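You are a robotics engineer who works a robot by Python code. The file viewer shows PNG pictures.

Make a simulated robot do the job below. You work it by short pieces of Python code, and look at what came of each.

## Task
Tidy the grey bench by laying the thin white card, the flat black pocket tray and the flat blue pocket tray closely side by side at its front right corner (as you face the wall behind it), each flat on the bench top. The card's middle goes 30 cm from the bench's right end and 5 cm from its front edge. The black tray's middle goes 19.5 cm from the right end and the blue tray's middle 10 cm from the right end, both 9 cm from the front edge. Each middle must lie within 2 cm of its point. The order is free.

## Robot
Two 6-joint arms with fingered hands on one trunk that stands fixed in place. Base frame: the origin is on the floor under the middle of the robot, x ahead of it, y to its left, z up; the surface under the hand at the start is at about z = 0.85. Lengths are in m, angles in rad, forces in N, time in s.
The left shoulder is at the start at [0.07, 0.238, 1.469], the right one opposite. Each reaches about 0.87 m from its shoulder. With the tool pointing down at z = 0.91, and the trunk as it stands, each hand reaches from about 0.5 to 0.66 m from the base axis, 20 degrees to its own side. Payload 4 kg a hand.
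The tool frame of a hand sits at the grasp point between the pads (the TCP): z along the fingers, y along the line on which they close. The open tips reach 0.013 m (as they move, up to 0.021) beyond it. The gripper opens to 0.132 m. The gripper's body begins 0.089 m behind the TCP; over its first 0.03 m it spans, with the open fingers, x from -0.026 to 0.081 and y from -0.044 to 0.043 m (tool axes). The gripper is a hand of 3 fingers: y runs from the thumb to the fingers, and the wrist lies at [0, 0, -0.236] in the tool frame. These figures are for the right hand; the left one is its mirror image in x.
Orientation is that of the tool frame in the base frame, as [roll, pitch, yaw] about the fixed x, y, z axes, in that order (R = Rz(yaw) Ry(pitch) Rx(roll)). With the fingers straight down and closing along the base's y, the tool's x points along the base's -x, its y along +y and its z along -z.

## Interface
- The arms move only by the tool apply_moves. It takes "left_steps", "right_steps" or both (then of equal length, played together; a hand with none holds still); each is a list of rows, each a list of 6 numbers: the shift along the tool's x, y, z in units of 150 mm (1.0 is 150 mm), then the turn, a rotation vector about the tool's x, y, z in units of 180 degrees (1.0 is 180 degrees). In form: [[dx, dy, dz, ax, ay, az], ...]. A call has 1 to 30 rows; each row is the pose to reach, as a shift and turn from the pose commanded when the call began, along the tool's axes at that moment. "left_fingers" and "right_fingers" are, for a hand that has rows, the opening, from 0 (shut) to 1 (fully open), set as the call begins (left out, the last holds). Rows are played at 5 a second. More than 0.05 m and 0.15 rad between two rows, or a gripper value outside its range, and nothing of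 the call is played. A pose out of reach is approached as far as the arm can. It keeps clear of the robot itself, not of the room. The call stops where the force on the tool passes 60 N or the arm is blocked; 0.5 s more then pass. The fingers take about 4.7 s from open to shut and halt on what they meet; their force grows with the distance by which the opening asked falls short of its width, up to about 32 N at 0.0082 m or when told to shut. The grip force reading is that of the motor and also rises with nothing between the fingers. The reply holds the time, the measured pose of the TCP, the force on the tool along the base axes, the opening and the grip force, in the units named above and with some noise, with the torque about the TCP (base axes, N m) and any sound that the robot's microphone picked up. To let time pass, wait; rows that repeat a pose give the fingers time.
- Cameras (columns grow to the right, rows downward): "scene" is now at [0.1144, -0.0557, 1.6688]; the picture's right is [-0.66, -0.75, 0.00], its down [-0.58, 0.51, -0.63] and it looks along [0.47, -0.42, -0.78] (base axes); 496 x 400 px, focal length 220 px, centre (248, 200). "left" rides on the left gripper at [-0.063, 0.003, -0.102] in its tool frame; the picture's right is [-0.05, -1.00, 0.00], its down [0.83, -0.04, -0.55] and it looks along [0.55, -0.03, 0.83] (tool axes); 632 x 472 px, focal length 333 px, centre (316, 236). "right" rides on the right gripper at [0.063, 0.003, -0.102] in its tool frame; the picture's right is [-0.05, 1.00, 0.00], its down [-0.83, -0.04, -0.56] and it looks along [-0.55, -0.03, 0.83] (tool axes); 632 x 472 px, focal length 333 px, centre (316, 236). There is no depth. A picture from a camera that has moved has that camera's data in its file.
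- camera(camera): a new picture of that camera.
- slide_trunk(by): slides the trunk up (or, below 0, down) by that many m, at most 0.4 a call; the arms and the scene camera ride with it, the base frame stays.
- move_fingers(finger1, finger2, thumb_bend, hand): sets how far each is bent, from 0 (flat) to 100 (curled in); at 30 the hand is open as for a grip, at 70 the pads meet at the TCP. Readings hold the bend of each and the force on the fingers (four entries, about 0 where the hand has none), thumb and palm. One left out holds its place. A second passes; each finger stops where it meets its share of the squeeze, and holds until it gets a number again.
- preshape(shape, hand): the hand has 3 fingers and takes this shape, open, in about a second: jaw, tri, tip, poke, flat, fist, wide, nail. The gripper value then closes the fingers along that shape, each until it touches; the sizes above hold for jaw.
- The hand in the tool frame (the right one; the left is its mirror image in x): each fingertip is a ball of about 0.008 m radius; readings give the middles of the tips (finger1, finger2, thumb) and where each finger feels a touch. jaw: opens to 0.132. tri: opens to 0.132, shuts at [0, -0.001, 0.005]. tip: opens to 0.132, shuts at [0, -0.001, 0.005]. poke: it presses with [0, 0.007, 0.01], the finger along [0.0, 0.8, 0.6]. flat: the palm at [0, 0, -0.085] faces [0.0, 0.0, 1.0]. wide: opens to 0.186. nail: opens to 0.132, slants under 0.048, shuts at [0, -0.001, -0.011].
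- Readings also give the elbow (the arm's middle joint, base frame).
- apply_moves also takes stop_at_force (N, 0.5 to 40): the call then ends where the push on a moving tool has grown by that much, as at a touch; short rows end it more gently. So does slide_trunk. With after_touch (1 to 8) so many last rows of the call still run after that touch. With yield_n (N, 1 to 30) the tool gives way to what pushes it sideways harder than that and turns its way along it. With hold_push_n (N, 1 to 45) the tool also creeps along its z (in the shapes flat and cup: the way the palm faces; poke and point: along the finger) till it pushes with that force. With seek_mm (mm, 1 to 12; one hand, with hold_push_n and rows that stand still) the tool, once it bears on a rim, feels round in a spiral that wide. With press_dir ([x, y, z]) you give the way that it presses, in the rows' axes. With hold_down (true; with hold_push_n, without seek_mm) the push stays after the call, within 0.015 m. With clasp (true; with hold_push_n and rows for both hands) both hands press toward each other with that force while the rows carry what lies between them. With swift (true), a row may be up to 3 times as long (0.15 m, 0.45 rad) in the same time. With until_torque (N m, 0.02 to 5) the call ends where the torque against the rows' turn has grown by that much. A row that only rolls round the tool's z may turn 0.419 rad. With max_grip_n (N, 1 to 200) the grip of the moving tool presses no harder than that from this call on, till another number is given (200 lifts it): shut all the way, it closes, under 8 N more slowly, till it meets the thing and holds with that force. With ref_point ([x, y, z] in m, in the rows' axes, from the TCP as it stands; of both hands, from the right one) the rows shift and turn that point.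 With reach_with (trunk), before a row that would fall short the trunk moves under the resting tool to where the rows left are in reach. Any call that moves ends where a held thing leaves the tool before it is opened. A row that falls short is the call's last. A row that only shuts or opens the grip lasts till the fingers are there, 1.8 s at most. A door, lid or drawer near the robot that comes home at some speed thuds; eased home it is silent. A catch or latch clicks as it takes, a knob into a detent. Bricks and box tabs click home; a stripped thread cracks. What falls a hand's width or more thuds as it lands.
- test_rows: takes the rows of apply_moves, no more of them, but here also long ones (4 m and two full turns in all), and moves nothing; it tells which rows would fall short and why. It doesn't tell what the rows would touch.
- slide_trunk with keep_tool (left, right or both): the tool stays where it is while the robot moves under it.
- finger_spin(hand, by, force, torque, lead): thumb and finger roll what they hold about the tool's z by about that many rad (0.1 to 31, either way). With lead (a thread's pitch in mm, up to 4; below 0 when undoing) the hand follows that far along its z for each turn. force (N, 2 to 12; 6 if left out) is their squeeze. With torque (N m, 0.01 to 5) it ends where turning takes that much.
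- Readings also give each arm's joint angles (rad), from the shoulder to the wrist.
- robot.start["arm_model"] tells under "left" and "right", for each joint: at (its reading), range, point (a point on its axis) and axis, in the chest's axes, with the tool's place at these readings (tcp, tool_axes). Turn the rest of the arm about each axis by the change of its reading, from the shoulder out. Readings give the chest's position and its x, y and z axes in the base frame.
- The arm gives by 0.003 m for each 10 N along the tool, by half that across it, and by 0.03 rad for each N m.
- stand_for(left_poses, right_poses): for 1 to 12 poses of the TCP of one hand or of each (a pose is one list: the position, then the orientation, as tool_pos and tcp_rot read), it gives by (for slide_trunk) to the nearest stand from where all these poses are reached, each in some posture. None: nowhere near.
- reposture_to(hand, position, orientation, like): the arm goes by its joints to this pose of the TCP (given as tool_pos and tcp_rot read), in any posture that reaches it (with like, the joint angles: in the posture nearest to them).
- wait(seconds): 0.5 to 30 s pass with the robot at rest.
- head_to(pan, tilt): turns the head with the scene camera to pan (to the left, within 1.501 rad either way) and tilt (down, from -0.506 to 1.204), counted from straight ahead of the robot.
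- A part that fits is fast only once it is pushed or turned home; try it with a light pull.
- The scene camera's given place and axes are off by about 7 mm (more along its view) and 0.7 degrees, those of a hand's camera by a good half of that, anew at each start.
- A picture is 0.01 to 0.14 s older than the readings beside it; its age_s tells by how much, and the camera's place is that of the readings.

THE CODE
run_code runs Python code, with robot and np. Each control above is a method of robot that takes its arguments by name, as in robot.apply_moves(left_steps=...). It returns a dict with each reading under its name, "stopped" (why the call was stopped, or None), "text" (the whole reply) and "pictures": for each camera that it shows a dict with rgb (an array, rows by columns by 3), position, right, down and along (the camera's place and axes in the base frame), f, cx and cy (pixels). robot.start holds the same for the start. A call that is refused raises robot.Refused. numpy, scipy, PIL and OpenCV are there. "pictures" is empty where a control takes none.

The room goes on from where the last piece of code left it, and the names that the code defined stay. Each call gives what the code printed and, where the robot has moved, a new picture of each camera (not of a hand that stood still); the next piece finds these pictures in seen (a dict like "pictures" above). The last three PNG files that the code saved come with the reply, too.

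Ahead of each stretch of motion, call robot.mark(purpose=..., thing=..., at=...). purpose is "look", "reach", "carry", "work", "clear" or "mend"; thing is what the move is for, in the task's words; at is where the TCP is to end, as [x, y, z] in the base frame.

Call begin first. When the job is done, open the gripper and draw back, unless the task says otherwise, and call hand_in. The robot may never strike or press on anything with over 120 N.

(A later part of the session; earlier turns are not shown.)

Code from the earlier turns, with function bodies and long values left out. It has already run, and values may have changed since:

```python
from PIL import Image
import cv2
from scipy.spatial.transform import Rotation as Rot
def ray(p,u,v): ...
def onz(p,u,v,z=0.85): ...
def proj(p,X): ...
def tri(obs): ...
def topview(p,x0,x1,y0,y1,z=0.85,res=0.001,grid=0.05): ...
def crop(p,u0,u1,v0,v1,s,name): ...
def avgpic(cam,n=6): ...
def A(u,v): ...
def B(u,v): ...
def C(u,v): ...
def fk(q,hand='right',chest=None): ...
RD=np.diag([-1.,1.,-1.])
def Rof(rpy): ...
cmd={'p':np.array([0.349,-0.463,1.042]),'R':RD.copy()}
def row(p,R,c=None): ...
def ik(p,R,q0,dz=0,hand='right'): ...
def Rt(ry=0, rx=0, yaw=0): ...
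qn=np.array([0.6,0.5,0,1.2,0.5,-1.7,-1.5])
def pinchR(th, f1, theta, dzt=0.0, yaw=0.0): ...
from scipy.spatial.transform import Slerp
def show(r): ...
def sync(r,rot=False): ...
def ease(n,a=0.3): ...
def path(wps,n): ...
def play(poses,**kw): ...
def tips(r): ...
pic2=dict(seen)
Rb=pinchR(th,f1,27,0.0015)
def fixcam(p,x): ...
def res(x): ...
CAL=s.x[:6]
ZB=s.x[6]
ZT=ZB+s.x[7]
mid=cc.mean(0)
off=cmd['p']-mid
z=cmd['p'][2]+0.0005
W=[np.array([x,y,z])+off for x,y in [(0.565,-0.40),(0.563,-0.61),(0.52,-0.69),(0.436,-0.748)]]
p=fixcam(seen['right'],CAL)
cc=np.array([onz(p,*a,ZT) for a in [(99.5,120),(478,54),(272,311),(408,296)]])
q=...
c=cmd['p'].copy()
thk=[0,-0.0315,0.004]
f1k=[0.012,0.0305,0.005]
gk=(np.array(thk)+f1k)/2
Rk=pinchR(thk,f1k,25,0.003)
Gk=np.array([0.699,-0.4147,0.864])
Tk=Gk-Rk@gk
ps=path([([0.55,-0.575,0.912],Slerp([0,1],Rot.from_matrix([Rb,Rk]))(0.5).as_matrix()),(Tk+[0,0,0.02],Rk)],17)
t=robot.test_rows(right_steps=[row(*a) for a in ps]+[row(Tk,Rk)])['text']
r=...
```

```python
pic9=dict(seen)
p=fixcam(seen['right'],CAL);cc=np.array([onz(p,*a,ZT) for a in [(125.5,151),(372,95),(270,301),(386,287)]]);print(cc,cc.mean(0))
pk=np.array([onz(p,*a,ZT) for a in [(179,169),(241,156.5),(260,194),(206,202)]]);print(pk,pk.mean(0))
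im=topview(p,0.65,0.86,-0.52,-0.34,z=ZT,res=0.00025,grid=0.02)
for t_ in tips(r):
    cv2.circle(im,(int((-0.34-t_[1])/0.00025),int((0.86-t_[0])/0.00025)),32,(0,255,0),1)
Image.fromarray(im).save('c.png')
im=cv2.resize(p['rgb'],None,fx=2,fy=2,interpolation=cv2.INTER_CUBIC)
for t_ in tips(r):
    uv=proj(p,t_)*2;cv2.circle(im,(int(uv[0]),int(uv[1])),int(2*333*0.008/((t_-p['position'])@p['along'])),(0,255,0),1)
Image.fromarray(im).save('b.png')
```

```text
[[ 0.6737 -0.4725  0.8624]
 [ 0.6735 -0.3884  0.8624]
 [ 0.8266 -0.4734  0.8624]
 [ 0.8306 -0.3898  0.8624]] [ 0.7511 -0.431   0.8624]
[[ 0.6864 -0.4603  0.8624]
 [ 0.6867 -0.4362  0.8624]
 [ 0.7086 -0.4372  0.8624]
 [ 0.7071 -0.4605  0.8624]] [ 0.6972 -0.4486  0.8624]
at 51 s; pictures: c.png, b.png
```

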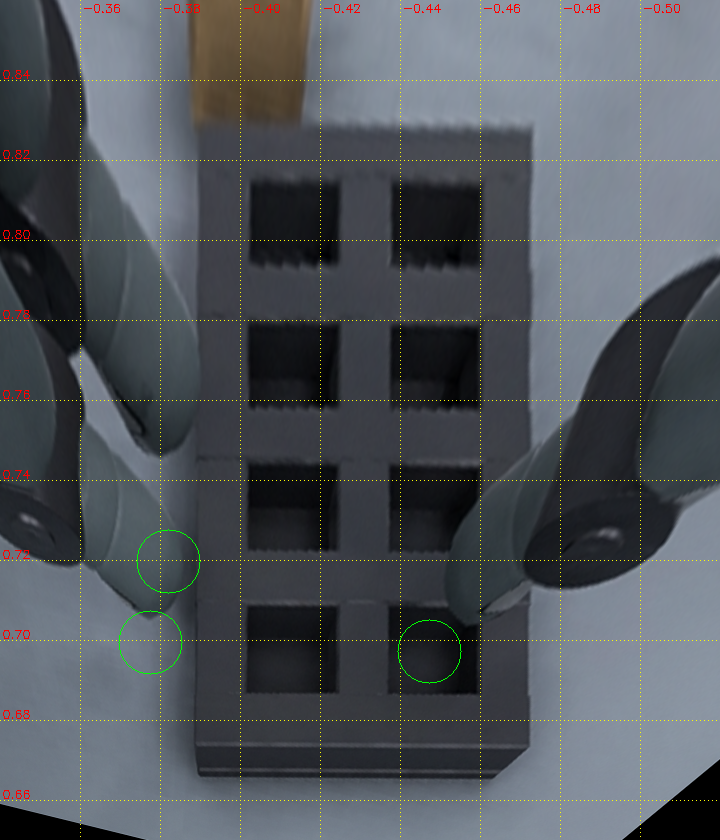

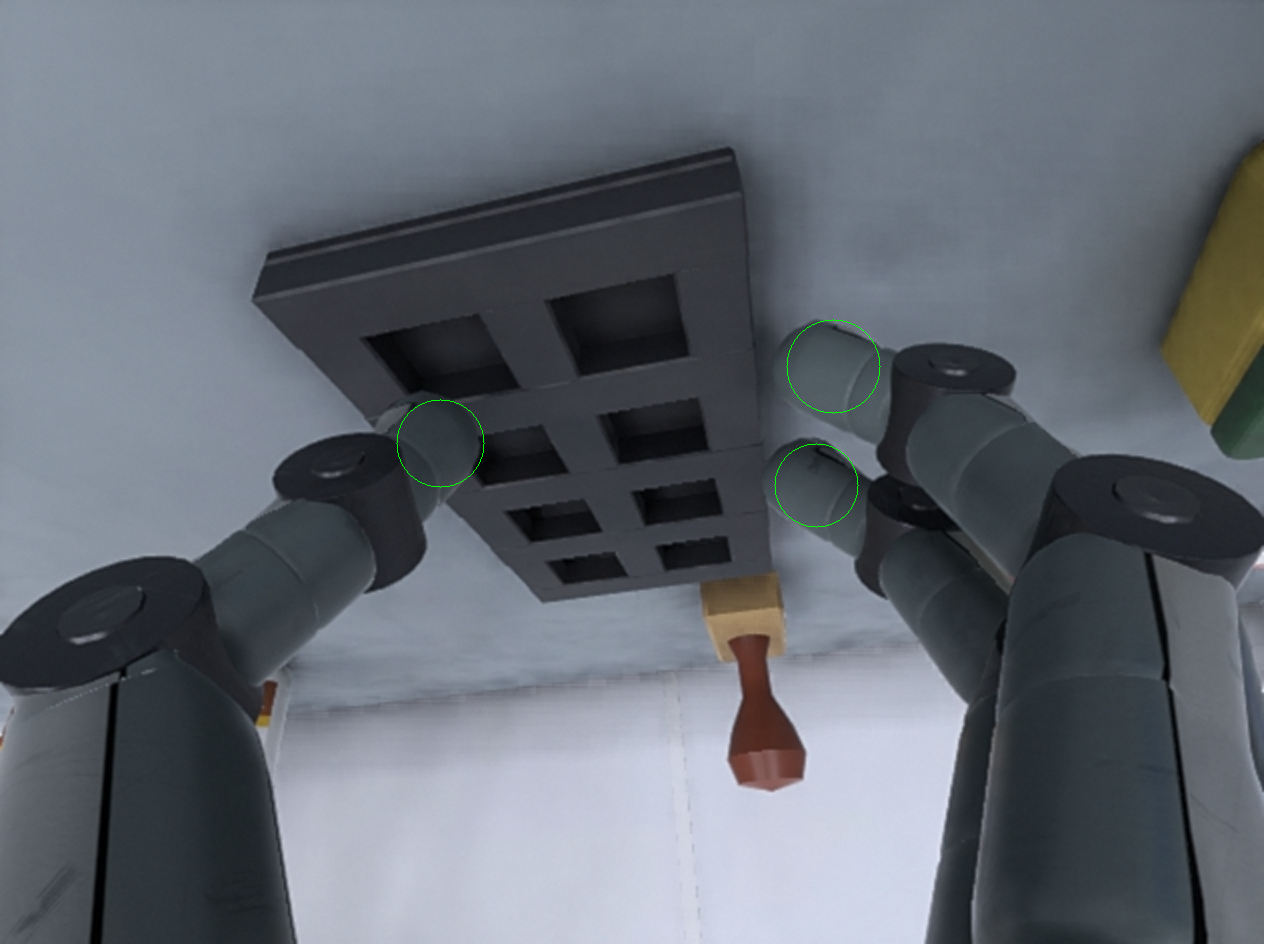

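```python
c0=cmd['p'].copy();m0=np.array(r['right_tool_pos'])
r=play(path([(cmd['p']+[0.0007,0,-0.0175],Rk)],6),stop_at_force=3);show(r);print(tips(r))
```

```text
stopped: None
  time_s 52.1
  right_tool_pos [0.7039, -0.4147, 0.8705]
  right_tcp_rot [3.091, 0.438, 2.953]
  right_contact_force [-0.3, 0.0, 1.7]
  right_moment [-0.04, 0.0, -0.04]
  right_gripper_width 0.0517
  right_grip_force 0.2
  right_bend [54.0, 55.0, 54.0]
  right_finger forces [0.0, 0.0, 0.0, 0.0, 1.1, 0.1]
  right_fingertips [[0.0117, 0.0344, 0.006], [-0.0118, 0.0336, 0.0045], [0.0008, -0.0348, 0.0043]]
  right_joint angles [0.735, 0.3, 0.0, 0.73, 0.298, -1.052, -1.641]
  left_tool_pos [0.5438, 0.2378, 0.9218]
  left_contact_force [-0.6, -0.3, -0.4]
  chest position [0.0046, -0.001, 1.3482]
  + right_touch [None, None, [0.0053, -0.0392, 0.0143]]
  + right joints allow a turn about the tool's z of [4.538, -1.222]
[[ 0.7018 -0.379   0.8617]
 [ 0.7219 -0.3837  0.873 ]
 [ 0.6992 -0.449   0.8647]]
at 52 s; pictures: scene, right
```

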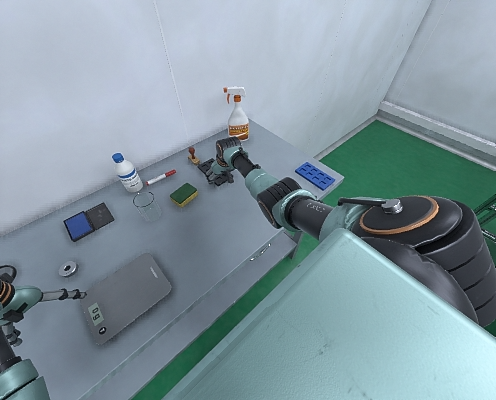

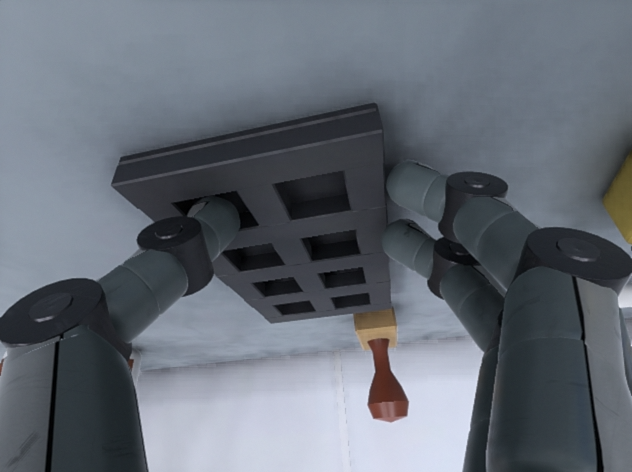

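```python
r=robot.move_fingers(finger1=59,thumb_bend=59,hand='right');show(r);print(tips(r))
```

```text
stopped: None
  time_s 53.0
  right_tool_pos [0.7037, -0.4147, 0.8706]
  right_tcp_rot [3.091, 0.438, 2.953]
  right_contact_force [0.6, 1.3, 1.7]
  right_moment [-0.02, -0.02, 0.01]
  right_gripper_width 0.0476
  right_grip_force 2.7
  right_bend [56.0, 55.0, 57.0]
  right_finger forces [2.8, 0.0, 0.0, 0.1, 3.0, 0.0]
  right_fingertips [[0.0122, 0.0314, 0.006], [-0.0118, 0.0336, 0.0045], [0.0003, -0.0308, 0.0037]]
  right_joint angles [0.735, 0.3, 0.0, 0.73, 0.298, -1.054, -1.641]
  left_tool_pos [0.5438, 0.2379, 0.9218]
  left_contact_force [-0.2, -0.9, 0.0]
  chest position [0.0044, -0.0008, 1.3482]
  + left_mean force [0.42, -0.21, -0.18]
  + right_mean force [-0.03, 0.57, 1.65]
  + right_touch [[0.0102, 0.0241, 0.0054], None, [0.0044, -0.0292, 0.01]]
[[ 0.7006 -0.3819  0.8614]
 [ 0.7217 -0.3837  0.8731]
 [ 0.6999 -0.4451  0.8657]]
at 53 s; pictures: scene, right
```

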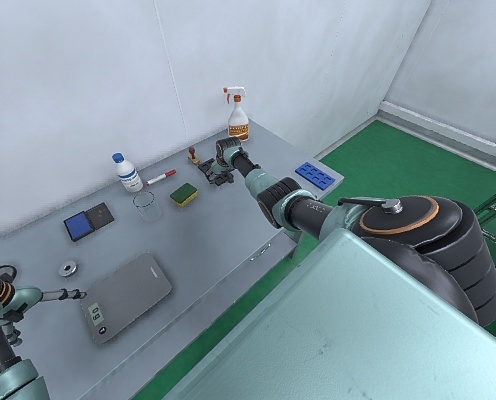

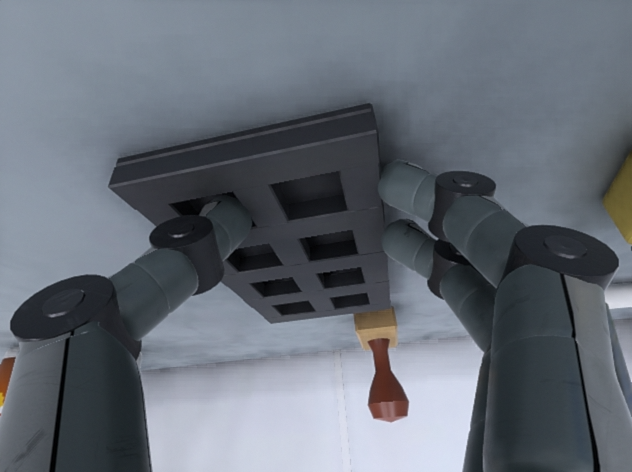

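```python
p=fixcam(seen['right'],CAL);cc=np.array([onz(p,*a,ZT) for a in [(108,186),(377,127),(271,323),(390,309)]]);print(cc,cc.mean(0))
mid=cc.mean(0);off=cmd['p']-mid;off[2]=0;z=cmd['p'][2]
W=[np.array([x,y,z])+off for x,y in [(0.725,-0.455),(0.665,-0.595),(0.622,-0.651)]]
Wend=np.array([0.436,-0.652,z])+off
robot.mark(purpose='carry',thing='flat black pocket tray',at=[round(float(v),3) for v in Wend])
ps=path([(w,Rk) for w in W],20)
t=robot.test_rows(right_steps=[row(*a) for a in ps])['text'];print(t)
print(robot.test_rows(right_steps=[row(*a) for a in ps]+[row(W[-1]+(Wend-W[-1])*k/8,Rk) for k in range(1,9)])['text'])
if t.startswith('every'):
    r=play(ps);show(r);print(tips(r))
```

```text
[[ 0.6747 -0.4754  0.8624]
 [ 0.6734 -0.3908  0.8624]
 [ 0.8305 -0.4745  0.8624]
 [ 0.8326 -0.391   0.8624]] [ 0.7528 -0.4329  0.8624]
every row is in reach
right fingertips at the last pose, as now bent (base frame): [[0.569, -0.6, 0.861], [0.591, -0.601, 0.872], [0.569, -0.663, 0.865]]
every row is in reach
right fingertips at the last pose, as now bent (base frame): [[0.383, -0.601, 0.861], [0.405, -0.602, 0.872], [0.383, -0.664, 0.865]]
stopped: None
  time_s 57.3
  right_tool_pos [0.5721, -0.6338, 0.8707]
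  right_tcp_rot [3.091, 0.438, 2.953]
  right_contact_force [-0.2, 0.7, 1.9]
  right_moment [-0.05, -0.02, 0.03]
  right_gripper_width 0.0468
  right_grip_force 3.2
  right_bend [57.0, 55.0, 57.0]
  right_finger forces [3.3, 0.0, 0.0, 0.0, 3.3, 0.1]
  right_fingertips [[0.0121, 0.0288, 0.0059], [-0.0118, 0.0336, 0.0045], [0.0012, -0.0322, 0.004]]
  right_joint angles [0.515, 0.742, 0.0, 0.731, 0.86, -1.033, -2.005]
  left_tool_pos [0.5437, 0.2375, 0.922]
  left_contact_force [-1.1, -0.2, 0.2]
  chest position [0.0036, -0.0009, 1.3485]
  + right_touch [[0.0104, 0.0233, 0.006], None, [0.0035, -0.0248, 0.007]]
  + right joints allow a turn about the tool's z of [4.887, -0.873]
[[ 0.5686 -0.6036  0.8616]
 [ 0.5901 -0.6028  0.8732]
 [ 0.5674 -0.6654  0.8651]]
at 57 s; pictures: scene, right
```

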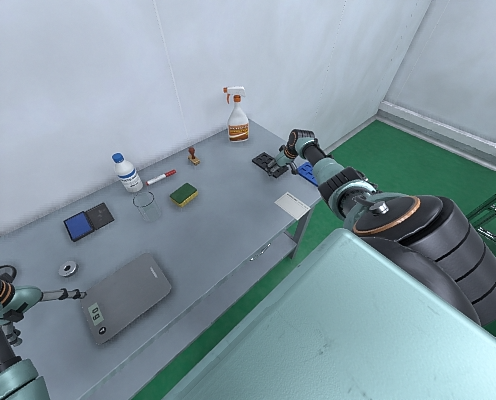

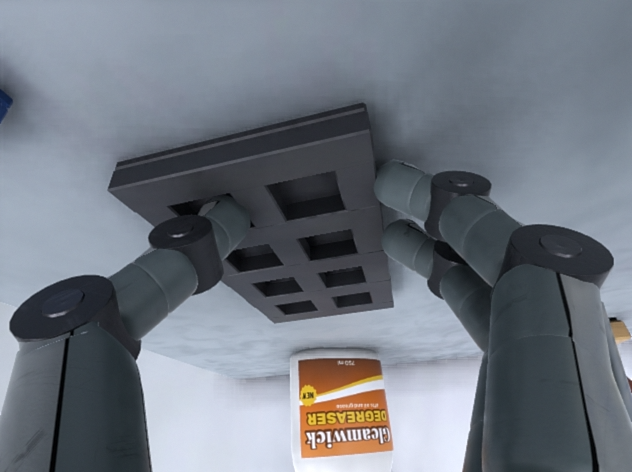

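```python
p=fixcam(seen['right'],CAL);cc=np.array([onz(p,*a,ZT) for a in [(107.5,189),(370,128),(274,323),(394,307)]]);print(cc,cc.mean(0))
dv=cc[2:].mean(0)-cc[:2].mean(0);yawk=np.degrees(np.arctan2(dv[1],dv[0]));print('yaw',yawk,'blue corner',onz(p,13,100,ZT))
Image.fromarray(topview(seen['scene'],0.3,0.9,-0.9,-0.1,res=0.0007)).save('b.png')
Image.fromarray(topview(p,0.49,0.75,-0.78,-0.55,z=ZT,res=0.0003,grid=0.02)).save('c.png')
```

```text
[[ 0.5436 -0.695   0.8624]
 [ 0.5411 -0.6114  0.8624]
 [ 0.699  -0.691   0.8624]
 [ 0.6974 -0.6068  0.8624]] [ 0.6203 -0.6511  0.8624]
yaw 1.572920666549058 blue corner [ 0.5106 -0.6925  0.8624]
at 57 s; pictures: b.png, c.png
```

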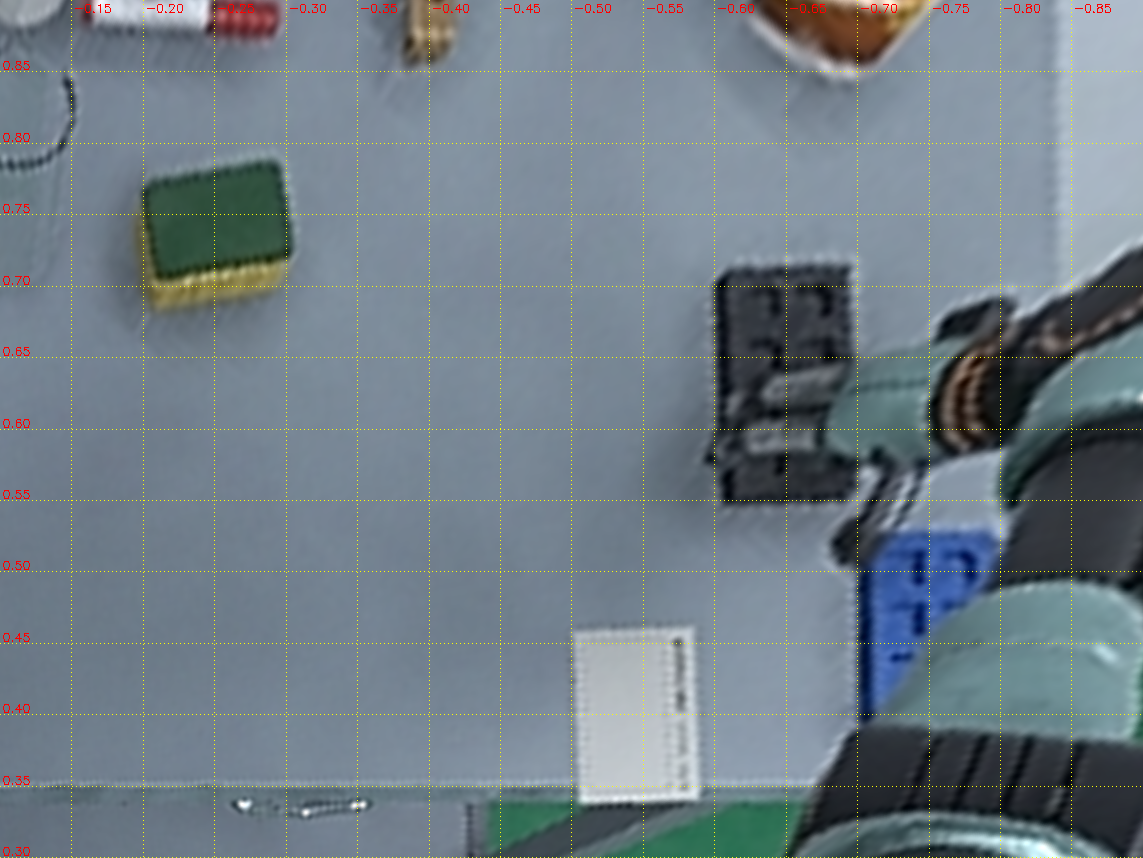

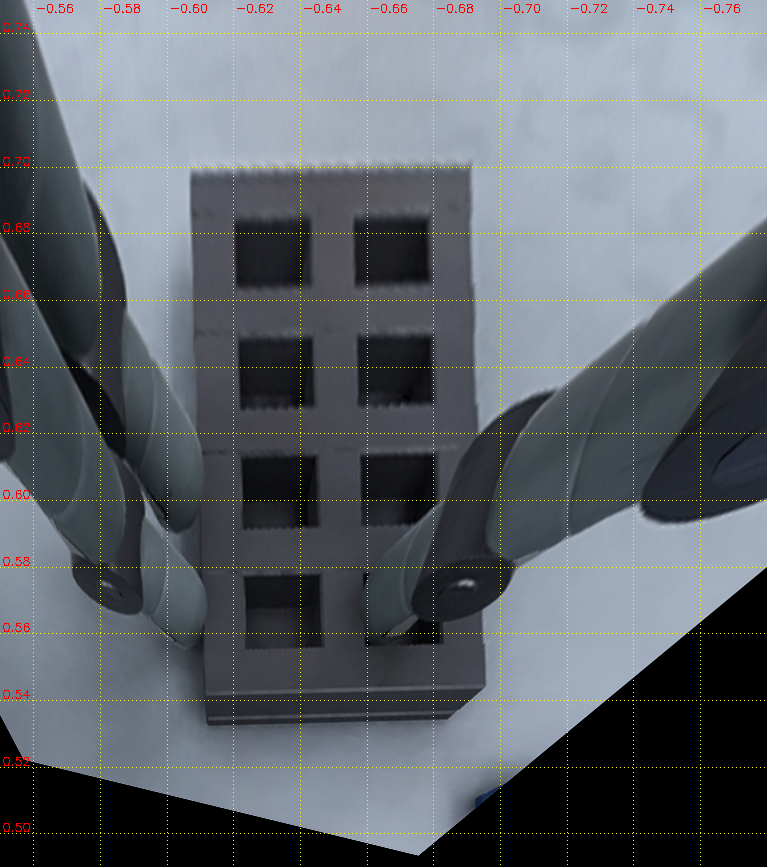

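```python
print(onz(p,13,100,ZB))
Rk2=Rot.from_euler('z',-1.6,degrees=True).as_matrix()@Rk
c=cmd['p'].copy()
ps=path([(c+[-0.05,0.0005,0],Rk2),(c+[-0.184,0.0005,0],Rk2)],17)
t=robot.test_rows(right_steps=[row(*a) for a in ps])['text'];print(t)
if t.startswith('every'):
    r=play(ps);show(r);print(tips(r))
```

```text
[ 0.5164 -0.705   0.8505]
every row is in reach
right fingertips at the last pose, as now bent (base frame): [[0.386, -0.601, 0.861], [0.408, -0.601, 0.872], [0.384, -0.663, 0.865]]
stopped: None
  time_s 61.1
  right_tool_pos [0.3878, -0.6309, 0.8704]
  right_tcp_rot [3.095, 0.431, 2.926]
  right_contact_force [1.3, 0.5, 8.9]
  right_moment [-0.18, 0.02, 0.02]
  right_gripper_width 0.0467
  right_grip_force 6.0
  right_bend [57.0, 55.0, 56.0]
  right_finger forces [3.7, 0.0, 0.0, 0.1, 8.2, 0.0]
  right_fingertips [[0.0121, 0.0288, 0.0059], [-0.0118, 0.0336, 0.0045], [0.0012, -0.0322, 0.004]]
  right_joint angles [-0.826, 1.524, 0.0, 1.464, 1.716, -0.312, -1.592]
  left_tool_pos [0.5437, 0.2374, 0.9219]
  left_contact_force [1.2, 0.5, 0.3]
  chest position [0.003, -0.002, 1.349]
  + right_touch [[0.0101, 0.0232, 0.0061], None, [0.0047, -0.0299, 0.0096]]
  + right joints allow a turn about the tool's z of [4.887, -1.396]
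[[ 0.3851 -0.6006  0.8612]
 [ 0.4067 -0.6005  0.8727]
 [ 0.3821 -0.6624  0.8649]]
at 61 s; pictures: scene, right
```

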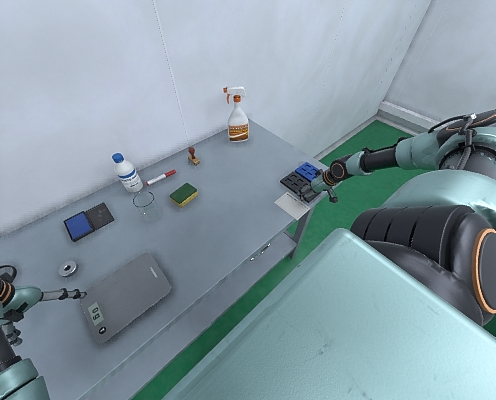

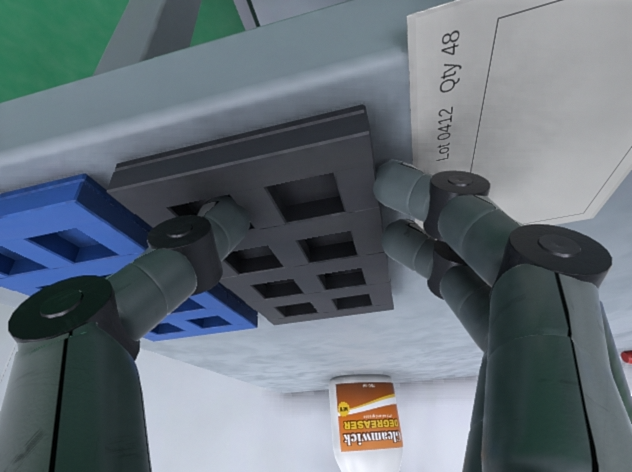

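```python
pic10=dict(seen)
p=fixcam(seen['right'],CAL);cc=np.array([onz(p,*a,ZT) for a in [(107.5,190),(370,130),(273,325),(393.5,309)]]);mid=cc.mean(0);print(cc,mid)
print('blue near-left',onz(p,84,173,ZB),'card',[onz(p,*a,ZB) for a in [(407,15),(593,218)]])
if np.linalg.norm(mid[:2]-[0.436,-0.652])<0.007:
    c=cmd['p'].copy();E=np.array([0.405,-0.635,0.975])
    ps0=[(c+[0,0,h],Rk2) for h in (0.001,0.002,0.0025,0.003)]
    save=dict(cmd);cmd['p']=c+[0,0,0.003]
    ps=ps0+path([(c+[0,0,0.018],Slerp([0,1],Rot.from_matrix([Rk2,RD]))(0.18).as_matrix()),(E,RD)],11)
    cmd.update(save)
    t=robot.test_rows(right_steps=[row(*a) for a in ps])['text'];print(t)
    if t.startswith('every'):
        robot.mark(purpose='clear',thing='flat black pocket tray',at=[float(v) for v in E])
        r=play(ps,right_fingers=0.40);show(r)
```

```text
[[ 0.3581 -0.6919  0.8624]
 [ 0.3581 -0.6079  0.8624]
 [ 0.5138 -0.6929  0.8624]
 [ 0.5138 -0.6083  0.8624]] [ 0.4359 -0.6502  0.8624]
blue near-left [ 0.3591 -0.7059  0.8505] card [array([ 0.3371, -0.5954,  0.8505]), array([ 0.4538, -0.5085,  0.8505])]
right hand would fall short: row 6, 7, 8, 9, 10, 11, 12 (row 6: the arm can't take that pose from this posture; short by 0.007 m and 0.035 rad; another posture of the arm reaches the last pose; with reach_with the robot looks for a place from which the rows are in reach)
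right fingertips at the last pose, as now bent (base frame): [[0.393, -0.605, 0.966], [0.417, -0.6, 0.967], [0.405, -0.666, 0.968]]
at 61 s; pictures: scene
```

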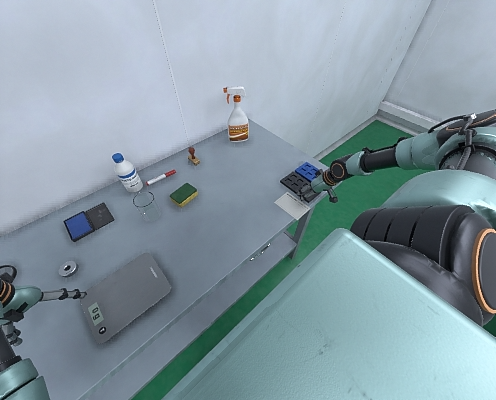

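```python
c=cmd['p'].copy();E=np.array([0.44,-0.635,0.975])
Rup=pinchR(thk,f1k,0,0.003,-1.6)
sl=Slerp([0,1],Rot.from_matrix([Rk2,Rup]))
ps=[(c+[dx,0,h],sl(f).as_matrix()) for dx,h,f in [(0,0.001,0.02),(0,0.002,0.06),(0,0.003,0.12),(0.0005,0.005,0.2),(0.001,0.010,0.34),(0.003,0.018,0.5),(0.011,0.031,0.66),(0.022,0.049,0.8),(0.034,0.070,0.9),(0.044,0.088,0.96),(0.05,0.100,0.99),(0.052,0.104,1.0)]]
t=robot.test_rows(right_steps=[row(*a) for a in ps])['text'];print(t)
if t.startswith('every'):
    robot.mark(purpose='clear',thing='flat black pocket tray',at=[round(float(v),3) for v in ps[-1][0]])
    r=play(ps,right_fingers=0.40);show(r)
```

```text
every row is in reach
right fingertips at the last pose, as now bent (base frame): [[0.435, -0.601, 0.967], [0.459, -0.602, 0.968], [0.433, -0.663, 0.971]]
stopped: None
  time_s 64.5
  right_tool_pos [0.4399, -0.6319, 0.9748]
  right_tcp_rot [-3.112, 0.007, 2.923]
  right_contact_force [0.0, 0.3, 0.3]
  right_moment [0.0, -0.02, -0.02]
  right_gripper_width 0.053
  right_grip_force 0.1
  right_bend [54.0, 54.0, 54.0]
  right_finger forces [0.0, 0.0, 0.0, 0.0, 0.0, 0.1]
  right_fingertips [[0.0122, 0.034, 0.0051], [-0.0118, 0.0336, 0.0045], [0.0004, -0.0361, 0.0035]]
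  right_joint angles [0.26, 1.042, 0.0, 1.258, 0.962, -1.655, -1.625]
  left_tool_pos [0.5445, 0.2376, 0.922]
  left_contact_force [-0.6, 0.1, -1.1]
  chest position [0.004, -0.0022, 1.3482]
  + right joints allow a turn about the tool's z of [4.538, -1.222]
at 65 s; pictures: scene, right
```

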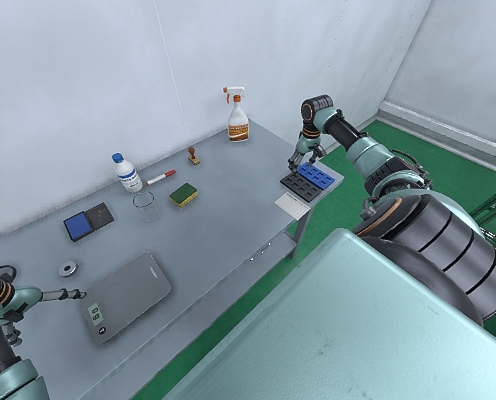

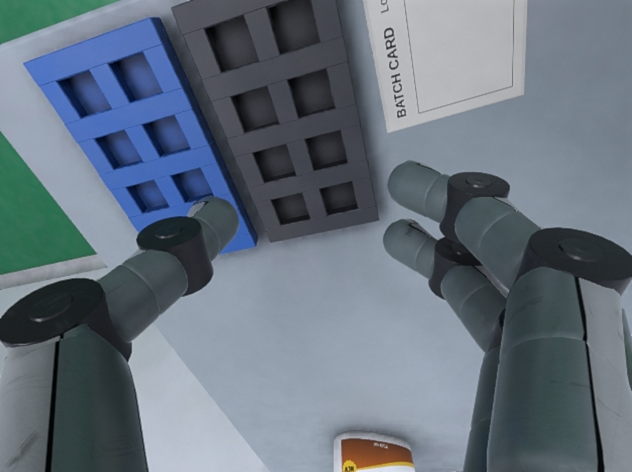

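```python
p=fixcam(seen['right'],CAL)
ye=np.mean([onz(p,*a,ZB)[1] for a in [(0,130),(100,260),(255,471)]]);xe=np.mean([onz(p,*a,ZB)[0] for a in [(0,44),(120,0)]]);print('edges',xe,ye)
b=np.array([onz(p,*a,ZT) for a in [(23,63),(255,246)]]).mean(0)
k=np.array([onz(p,*a,ZT) for a in [(171,8),(378,220)]]).mean(0)
cf=np.array([onz(p,*a,ZB) for a in [(387,132),(524,94)]]);e=(cf[1]-cf[0]);e/=np.linalg.norm(e);cd=cf.mean(0)+0.06*np.array([-e[1],e[0],0])
for n,m in (('card',cd),('black',k),('blue',b)): print(n,'from right %.1f cm, from front %.1f cm'%((m[1]-ye)*100,(m[0]-xe)*100))
Image.fromarray(topview(p,0.32,0.6,-0.9,-0.46,z=ZB,res=0.0004)).save('c.png')
Image.fromarray(np.vstack([topview(pic2['scene'],0.3,1.05,-0.9,0.35,res=0.0013,grid=0),topview(seen['scene'],0.3,1.05,-0.9,0.35,res=0.0013,grid=0)])).save('b.png')
```

```text
edges 0.3461346214580676 -0.8579209540127315
card from right 30.5 cm, from front 4.9 cm
black from right 20.6 cm, from front 9.0 cm
blue from right 10.8 cm, from front 9.1 cm
at 65 s; pictures: c.png, b.png
```

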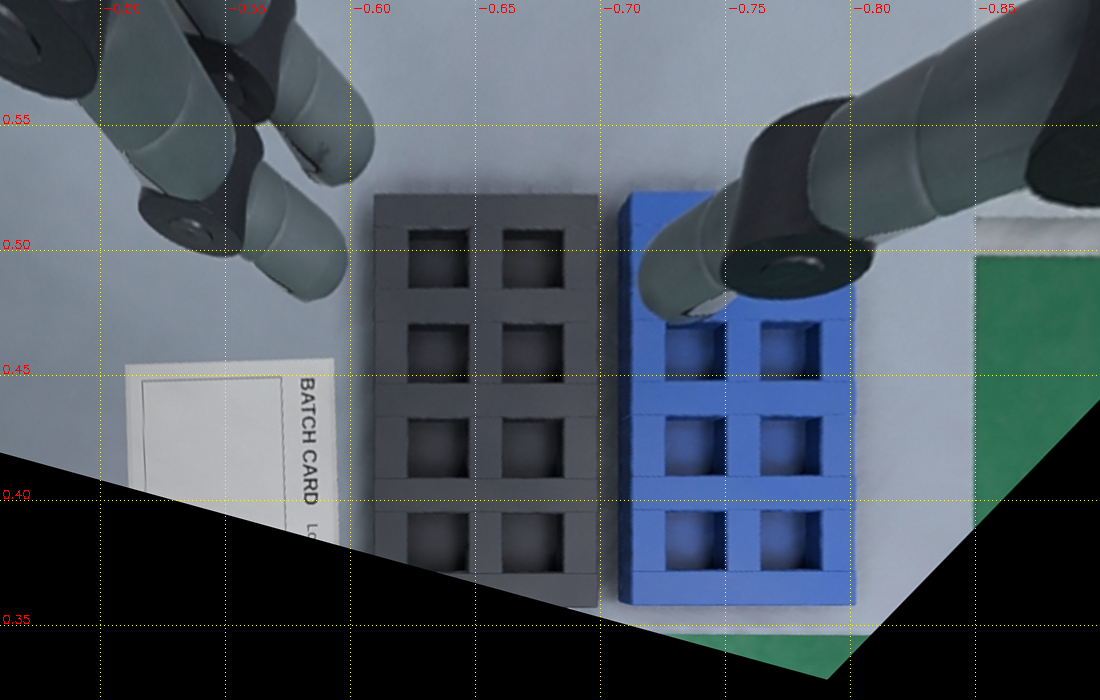

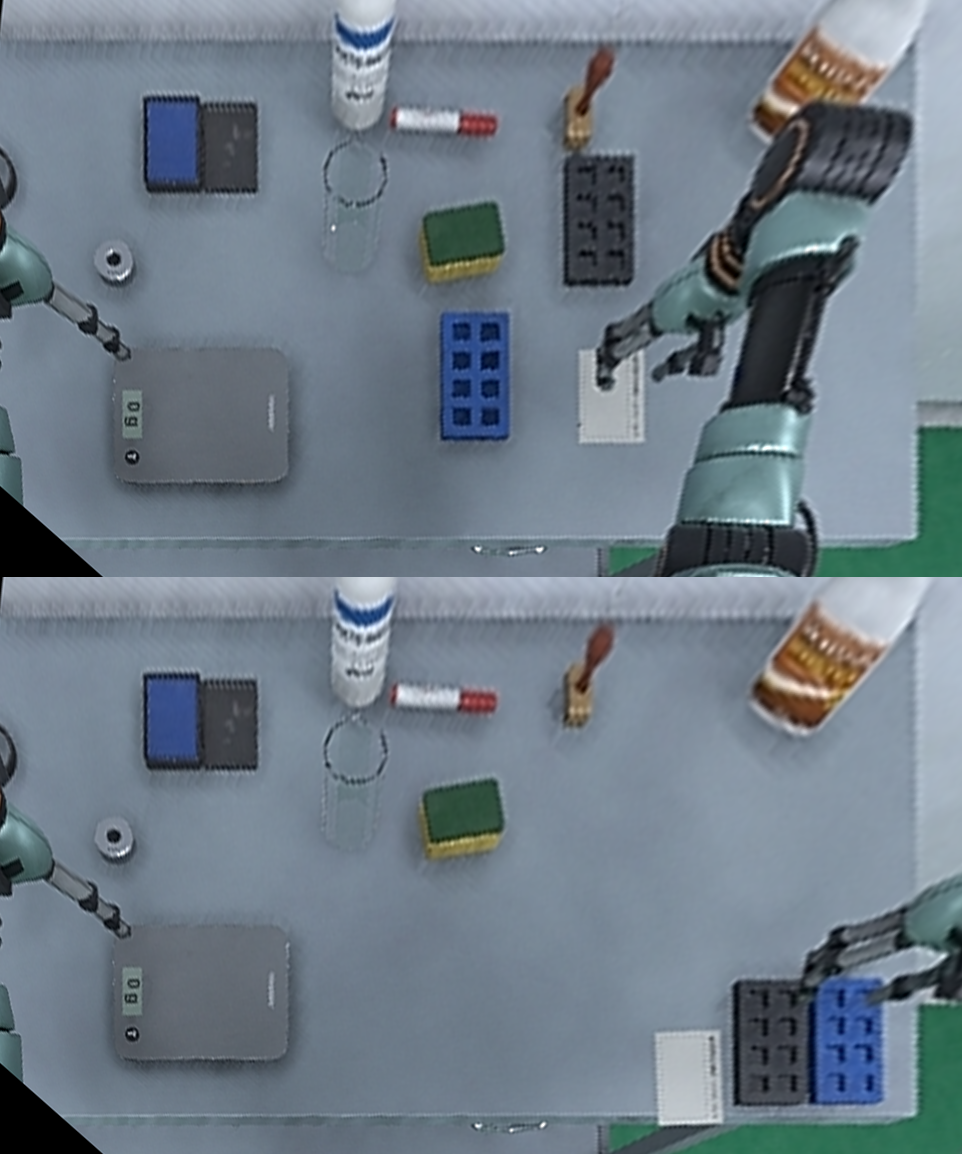

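```python
print([onz(p,*a,ZB)[1] for a in [(0,130),(100,260),(255,471)]])
ye=np.mean([onz(p,*a,ZB)[1] for a in [(0,130),(100,260)]])
for n,m in (('card',cd),('black',k),('blue',b)): print(n,'from right %.1f cm, from front %.1f cm'%((m[1]-ye)*100,(m[0]-xe)*100))
E=np.array([0.43,-0.615,1.02])
ps=path([(E,cmd['R'])],11)
t=robot.test_rows(right_steps=[row(*a) for a in ps])['text'];print(t)
if t.startswith('every'):
    robot.mark(purpose='clear',thing='flat black pocket tray',at=[float(v) for v in E])
    r=play(ps,right_fingers=1.0);show(r)
```

```text
[np.float64(-0.8488038725831271), np.float64(-0.8515503897308027), np.float64(-0.8734085997242649)]
card from right 29.7 cm, from front 4.9 cm
black from right 19.8 cm, from front 9.0 cm
blue from right 10.1 cm, from front 9.1 cm
every row is in reach
right fingertips at the last pose, as now bent (base frame): [[0.426, -0.579, 1.011], [0.449, -0.584, 1.011], [0.422, -0.65, 1.014]]
stopped: None
  time_s 68.0
  right_tool_pos [0.4291, -0.613, 1.0164]
  right_tcp_rot [-3.11, 0.007, 2.923]
  right_contact_force [0.5, 0.1, 0.6]
  right_moment [0.03, 0.0, 0.01]
  right_gripper_width 0.132
  right_grip_force 0.0
  right_bend [30.0, 30.0, 28.0]
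  right_finger forces [0.0, 0.0, 0.1, 0.0, 0.0, 0.0]
  right_fingertips [[0.0119, 0.0739, 0.0065], [-0.0122, 0.074, 0.0054], [0.0002, -0.0747, 0.0042]]
  right_joint angles [0.155, 1.187, 0.0, 1.426, 1.136, -1.665, -1.491]
  left_tool_pos [0.5445, 0.2376, 0.9221]
  left_contact_force [0.9, -0.5, -0.2]
  chest position [0.004, -0.0022, 1.3482]
  + right joints allow a turn about the tool's z of [4.363, -1.396]
at 68 s; pictures: scene, right
```

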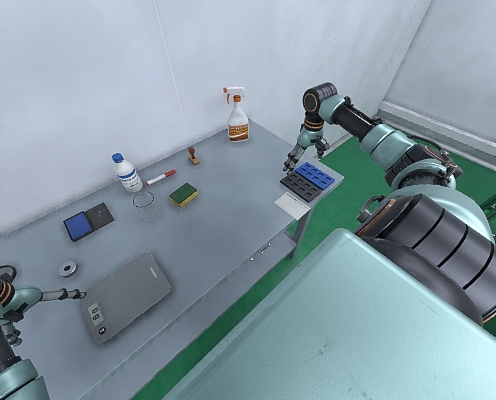

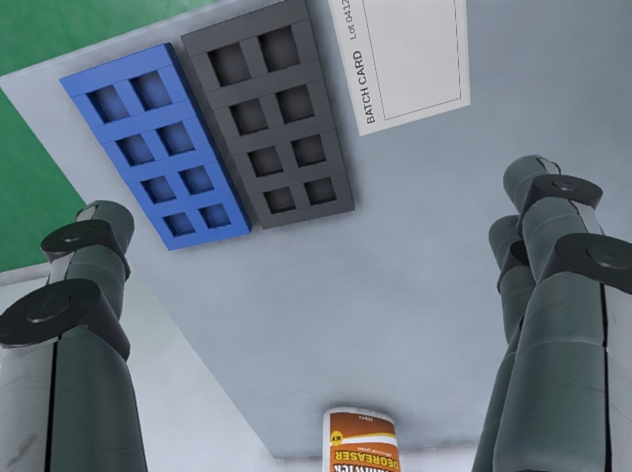

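Request:
hand_in()

```text
Handed in.
```

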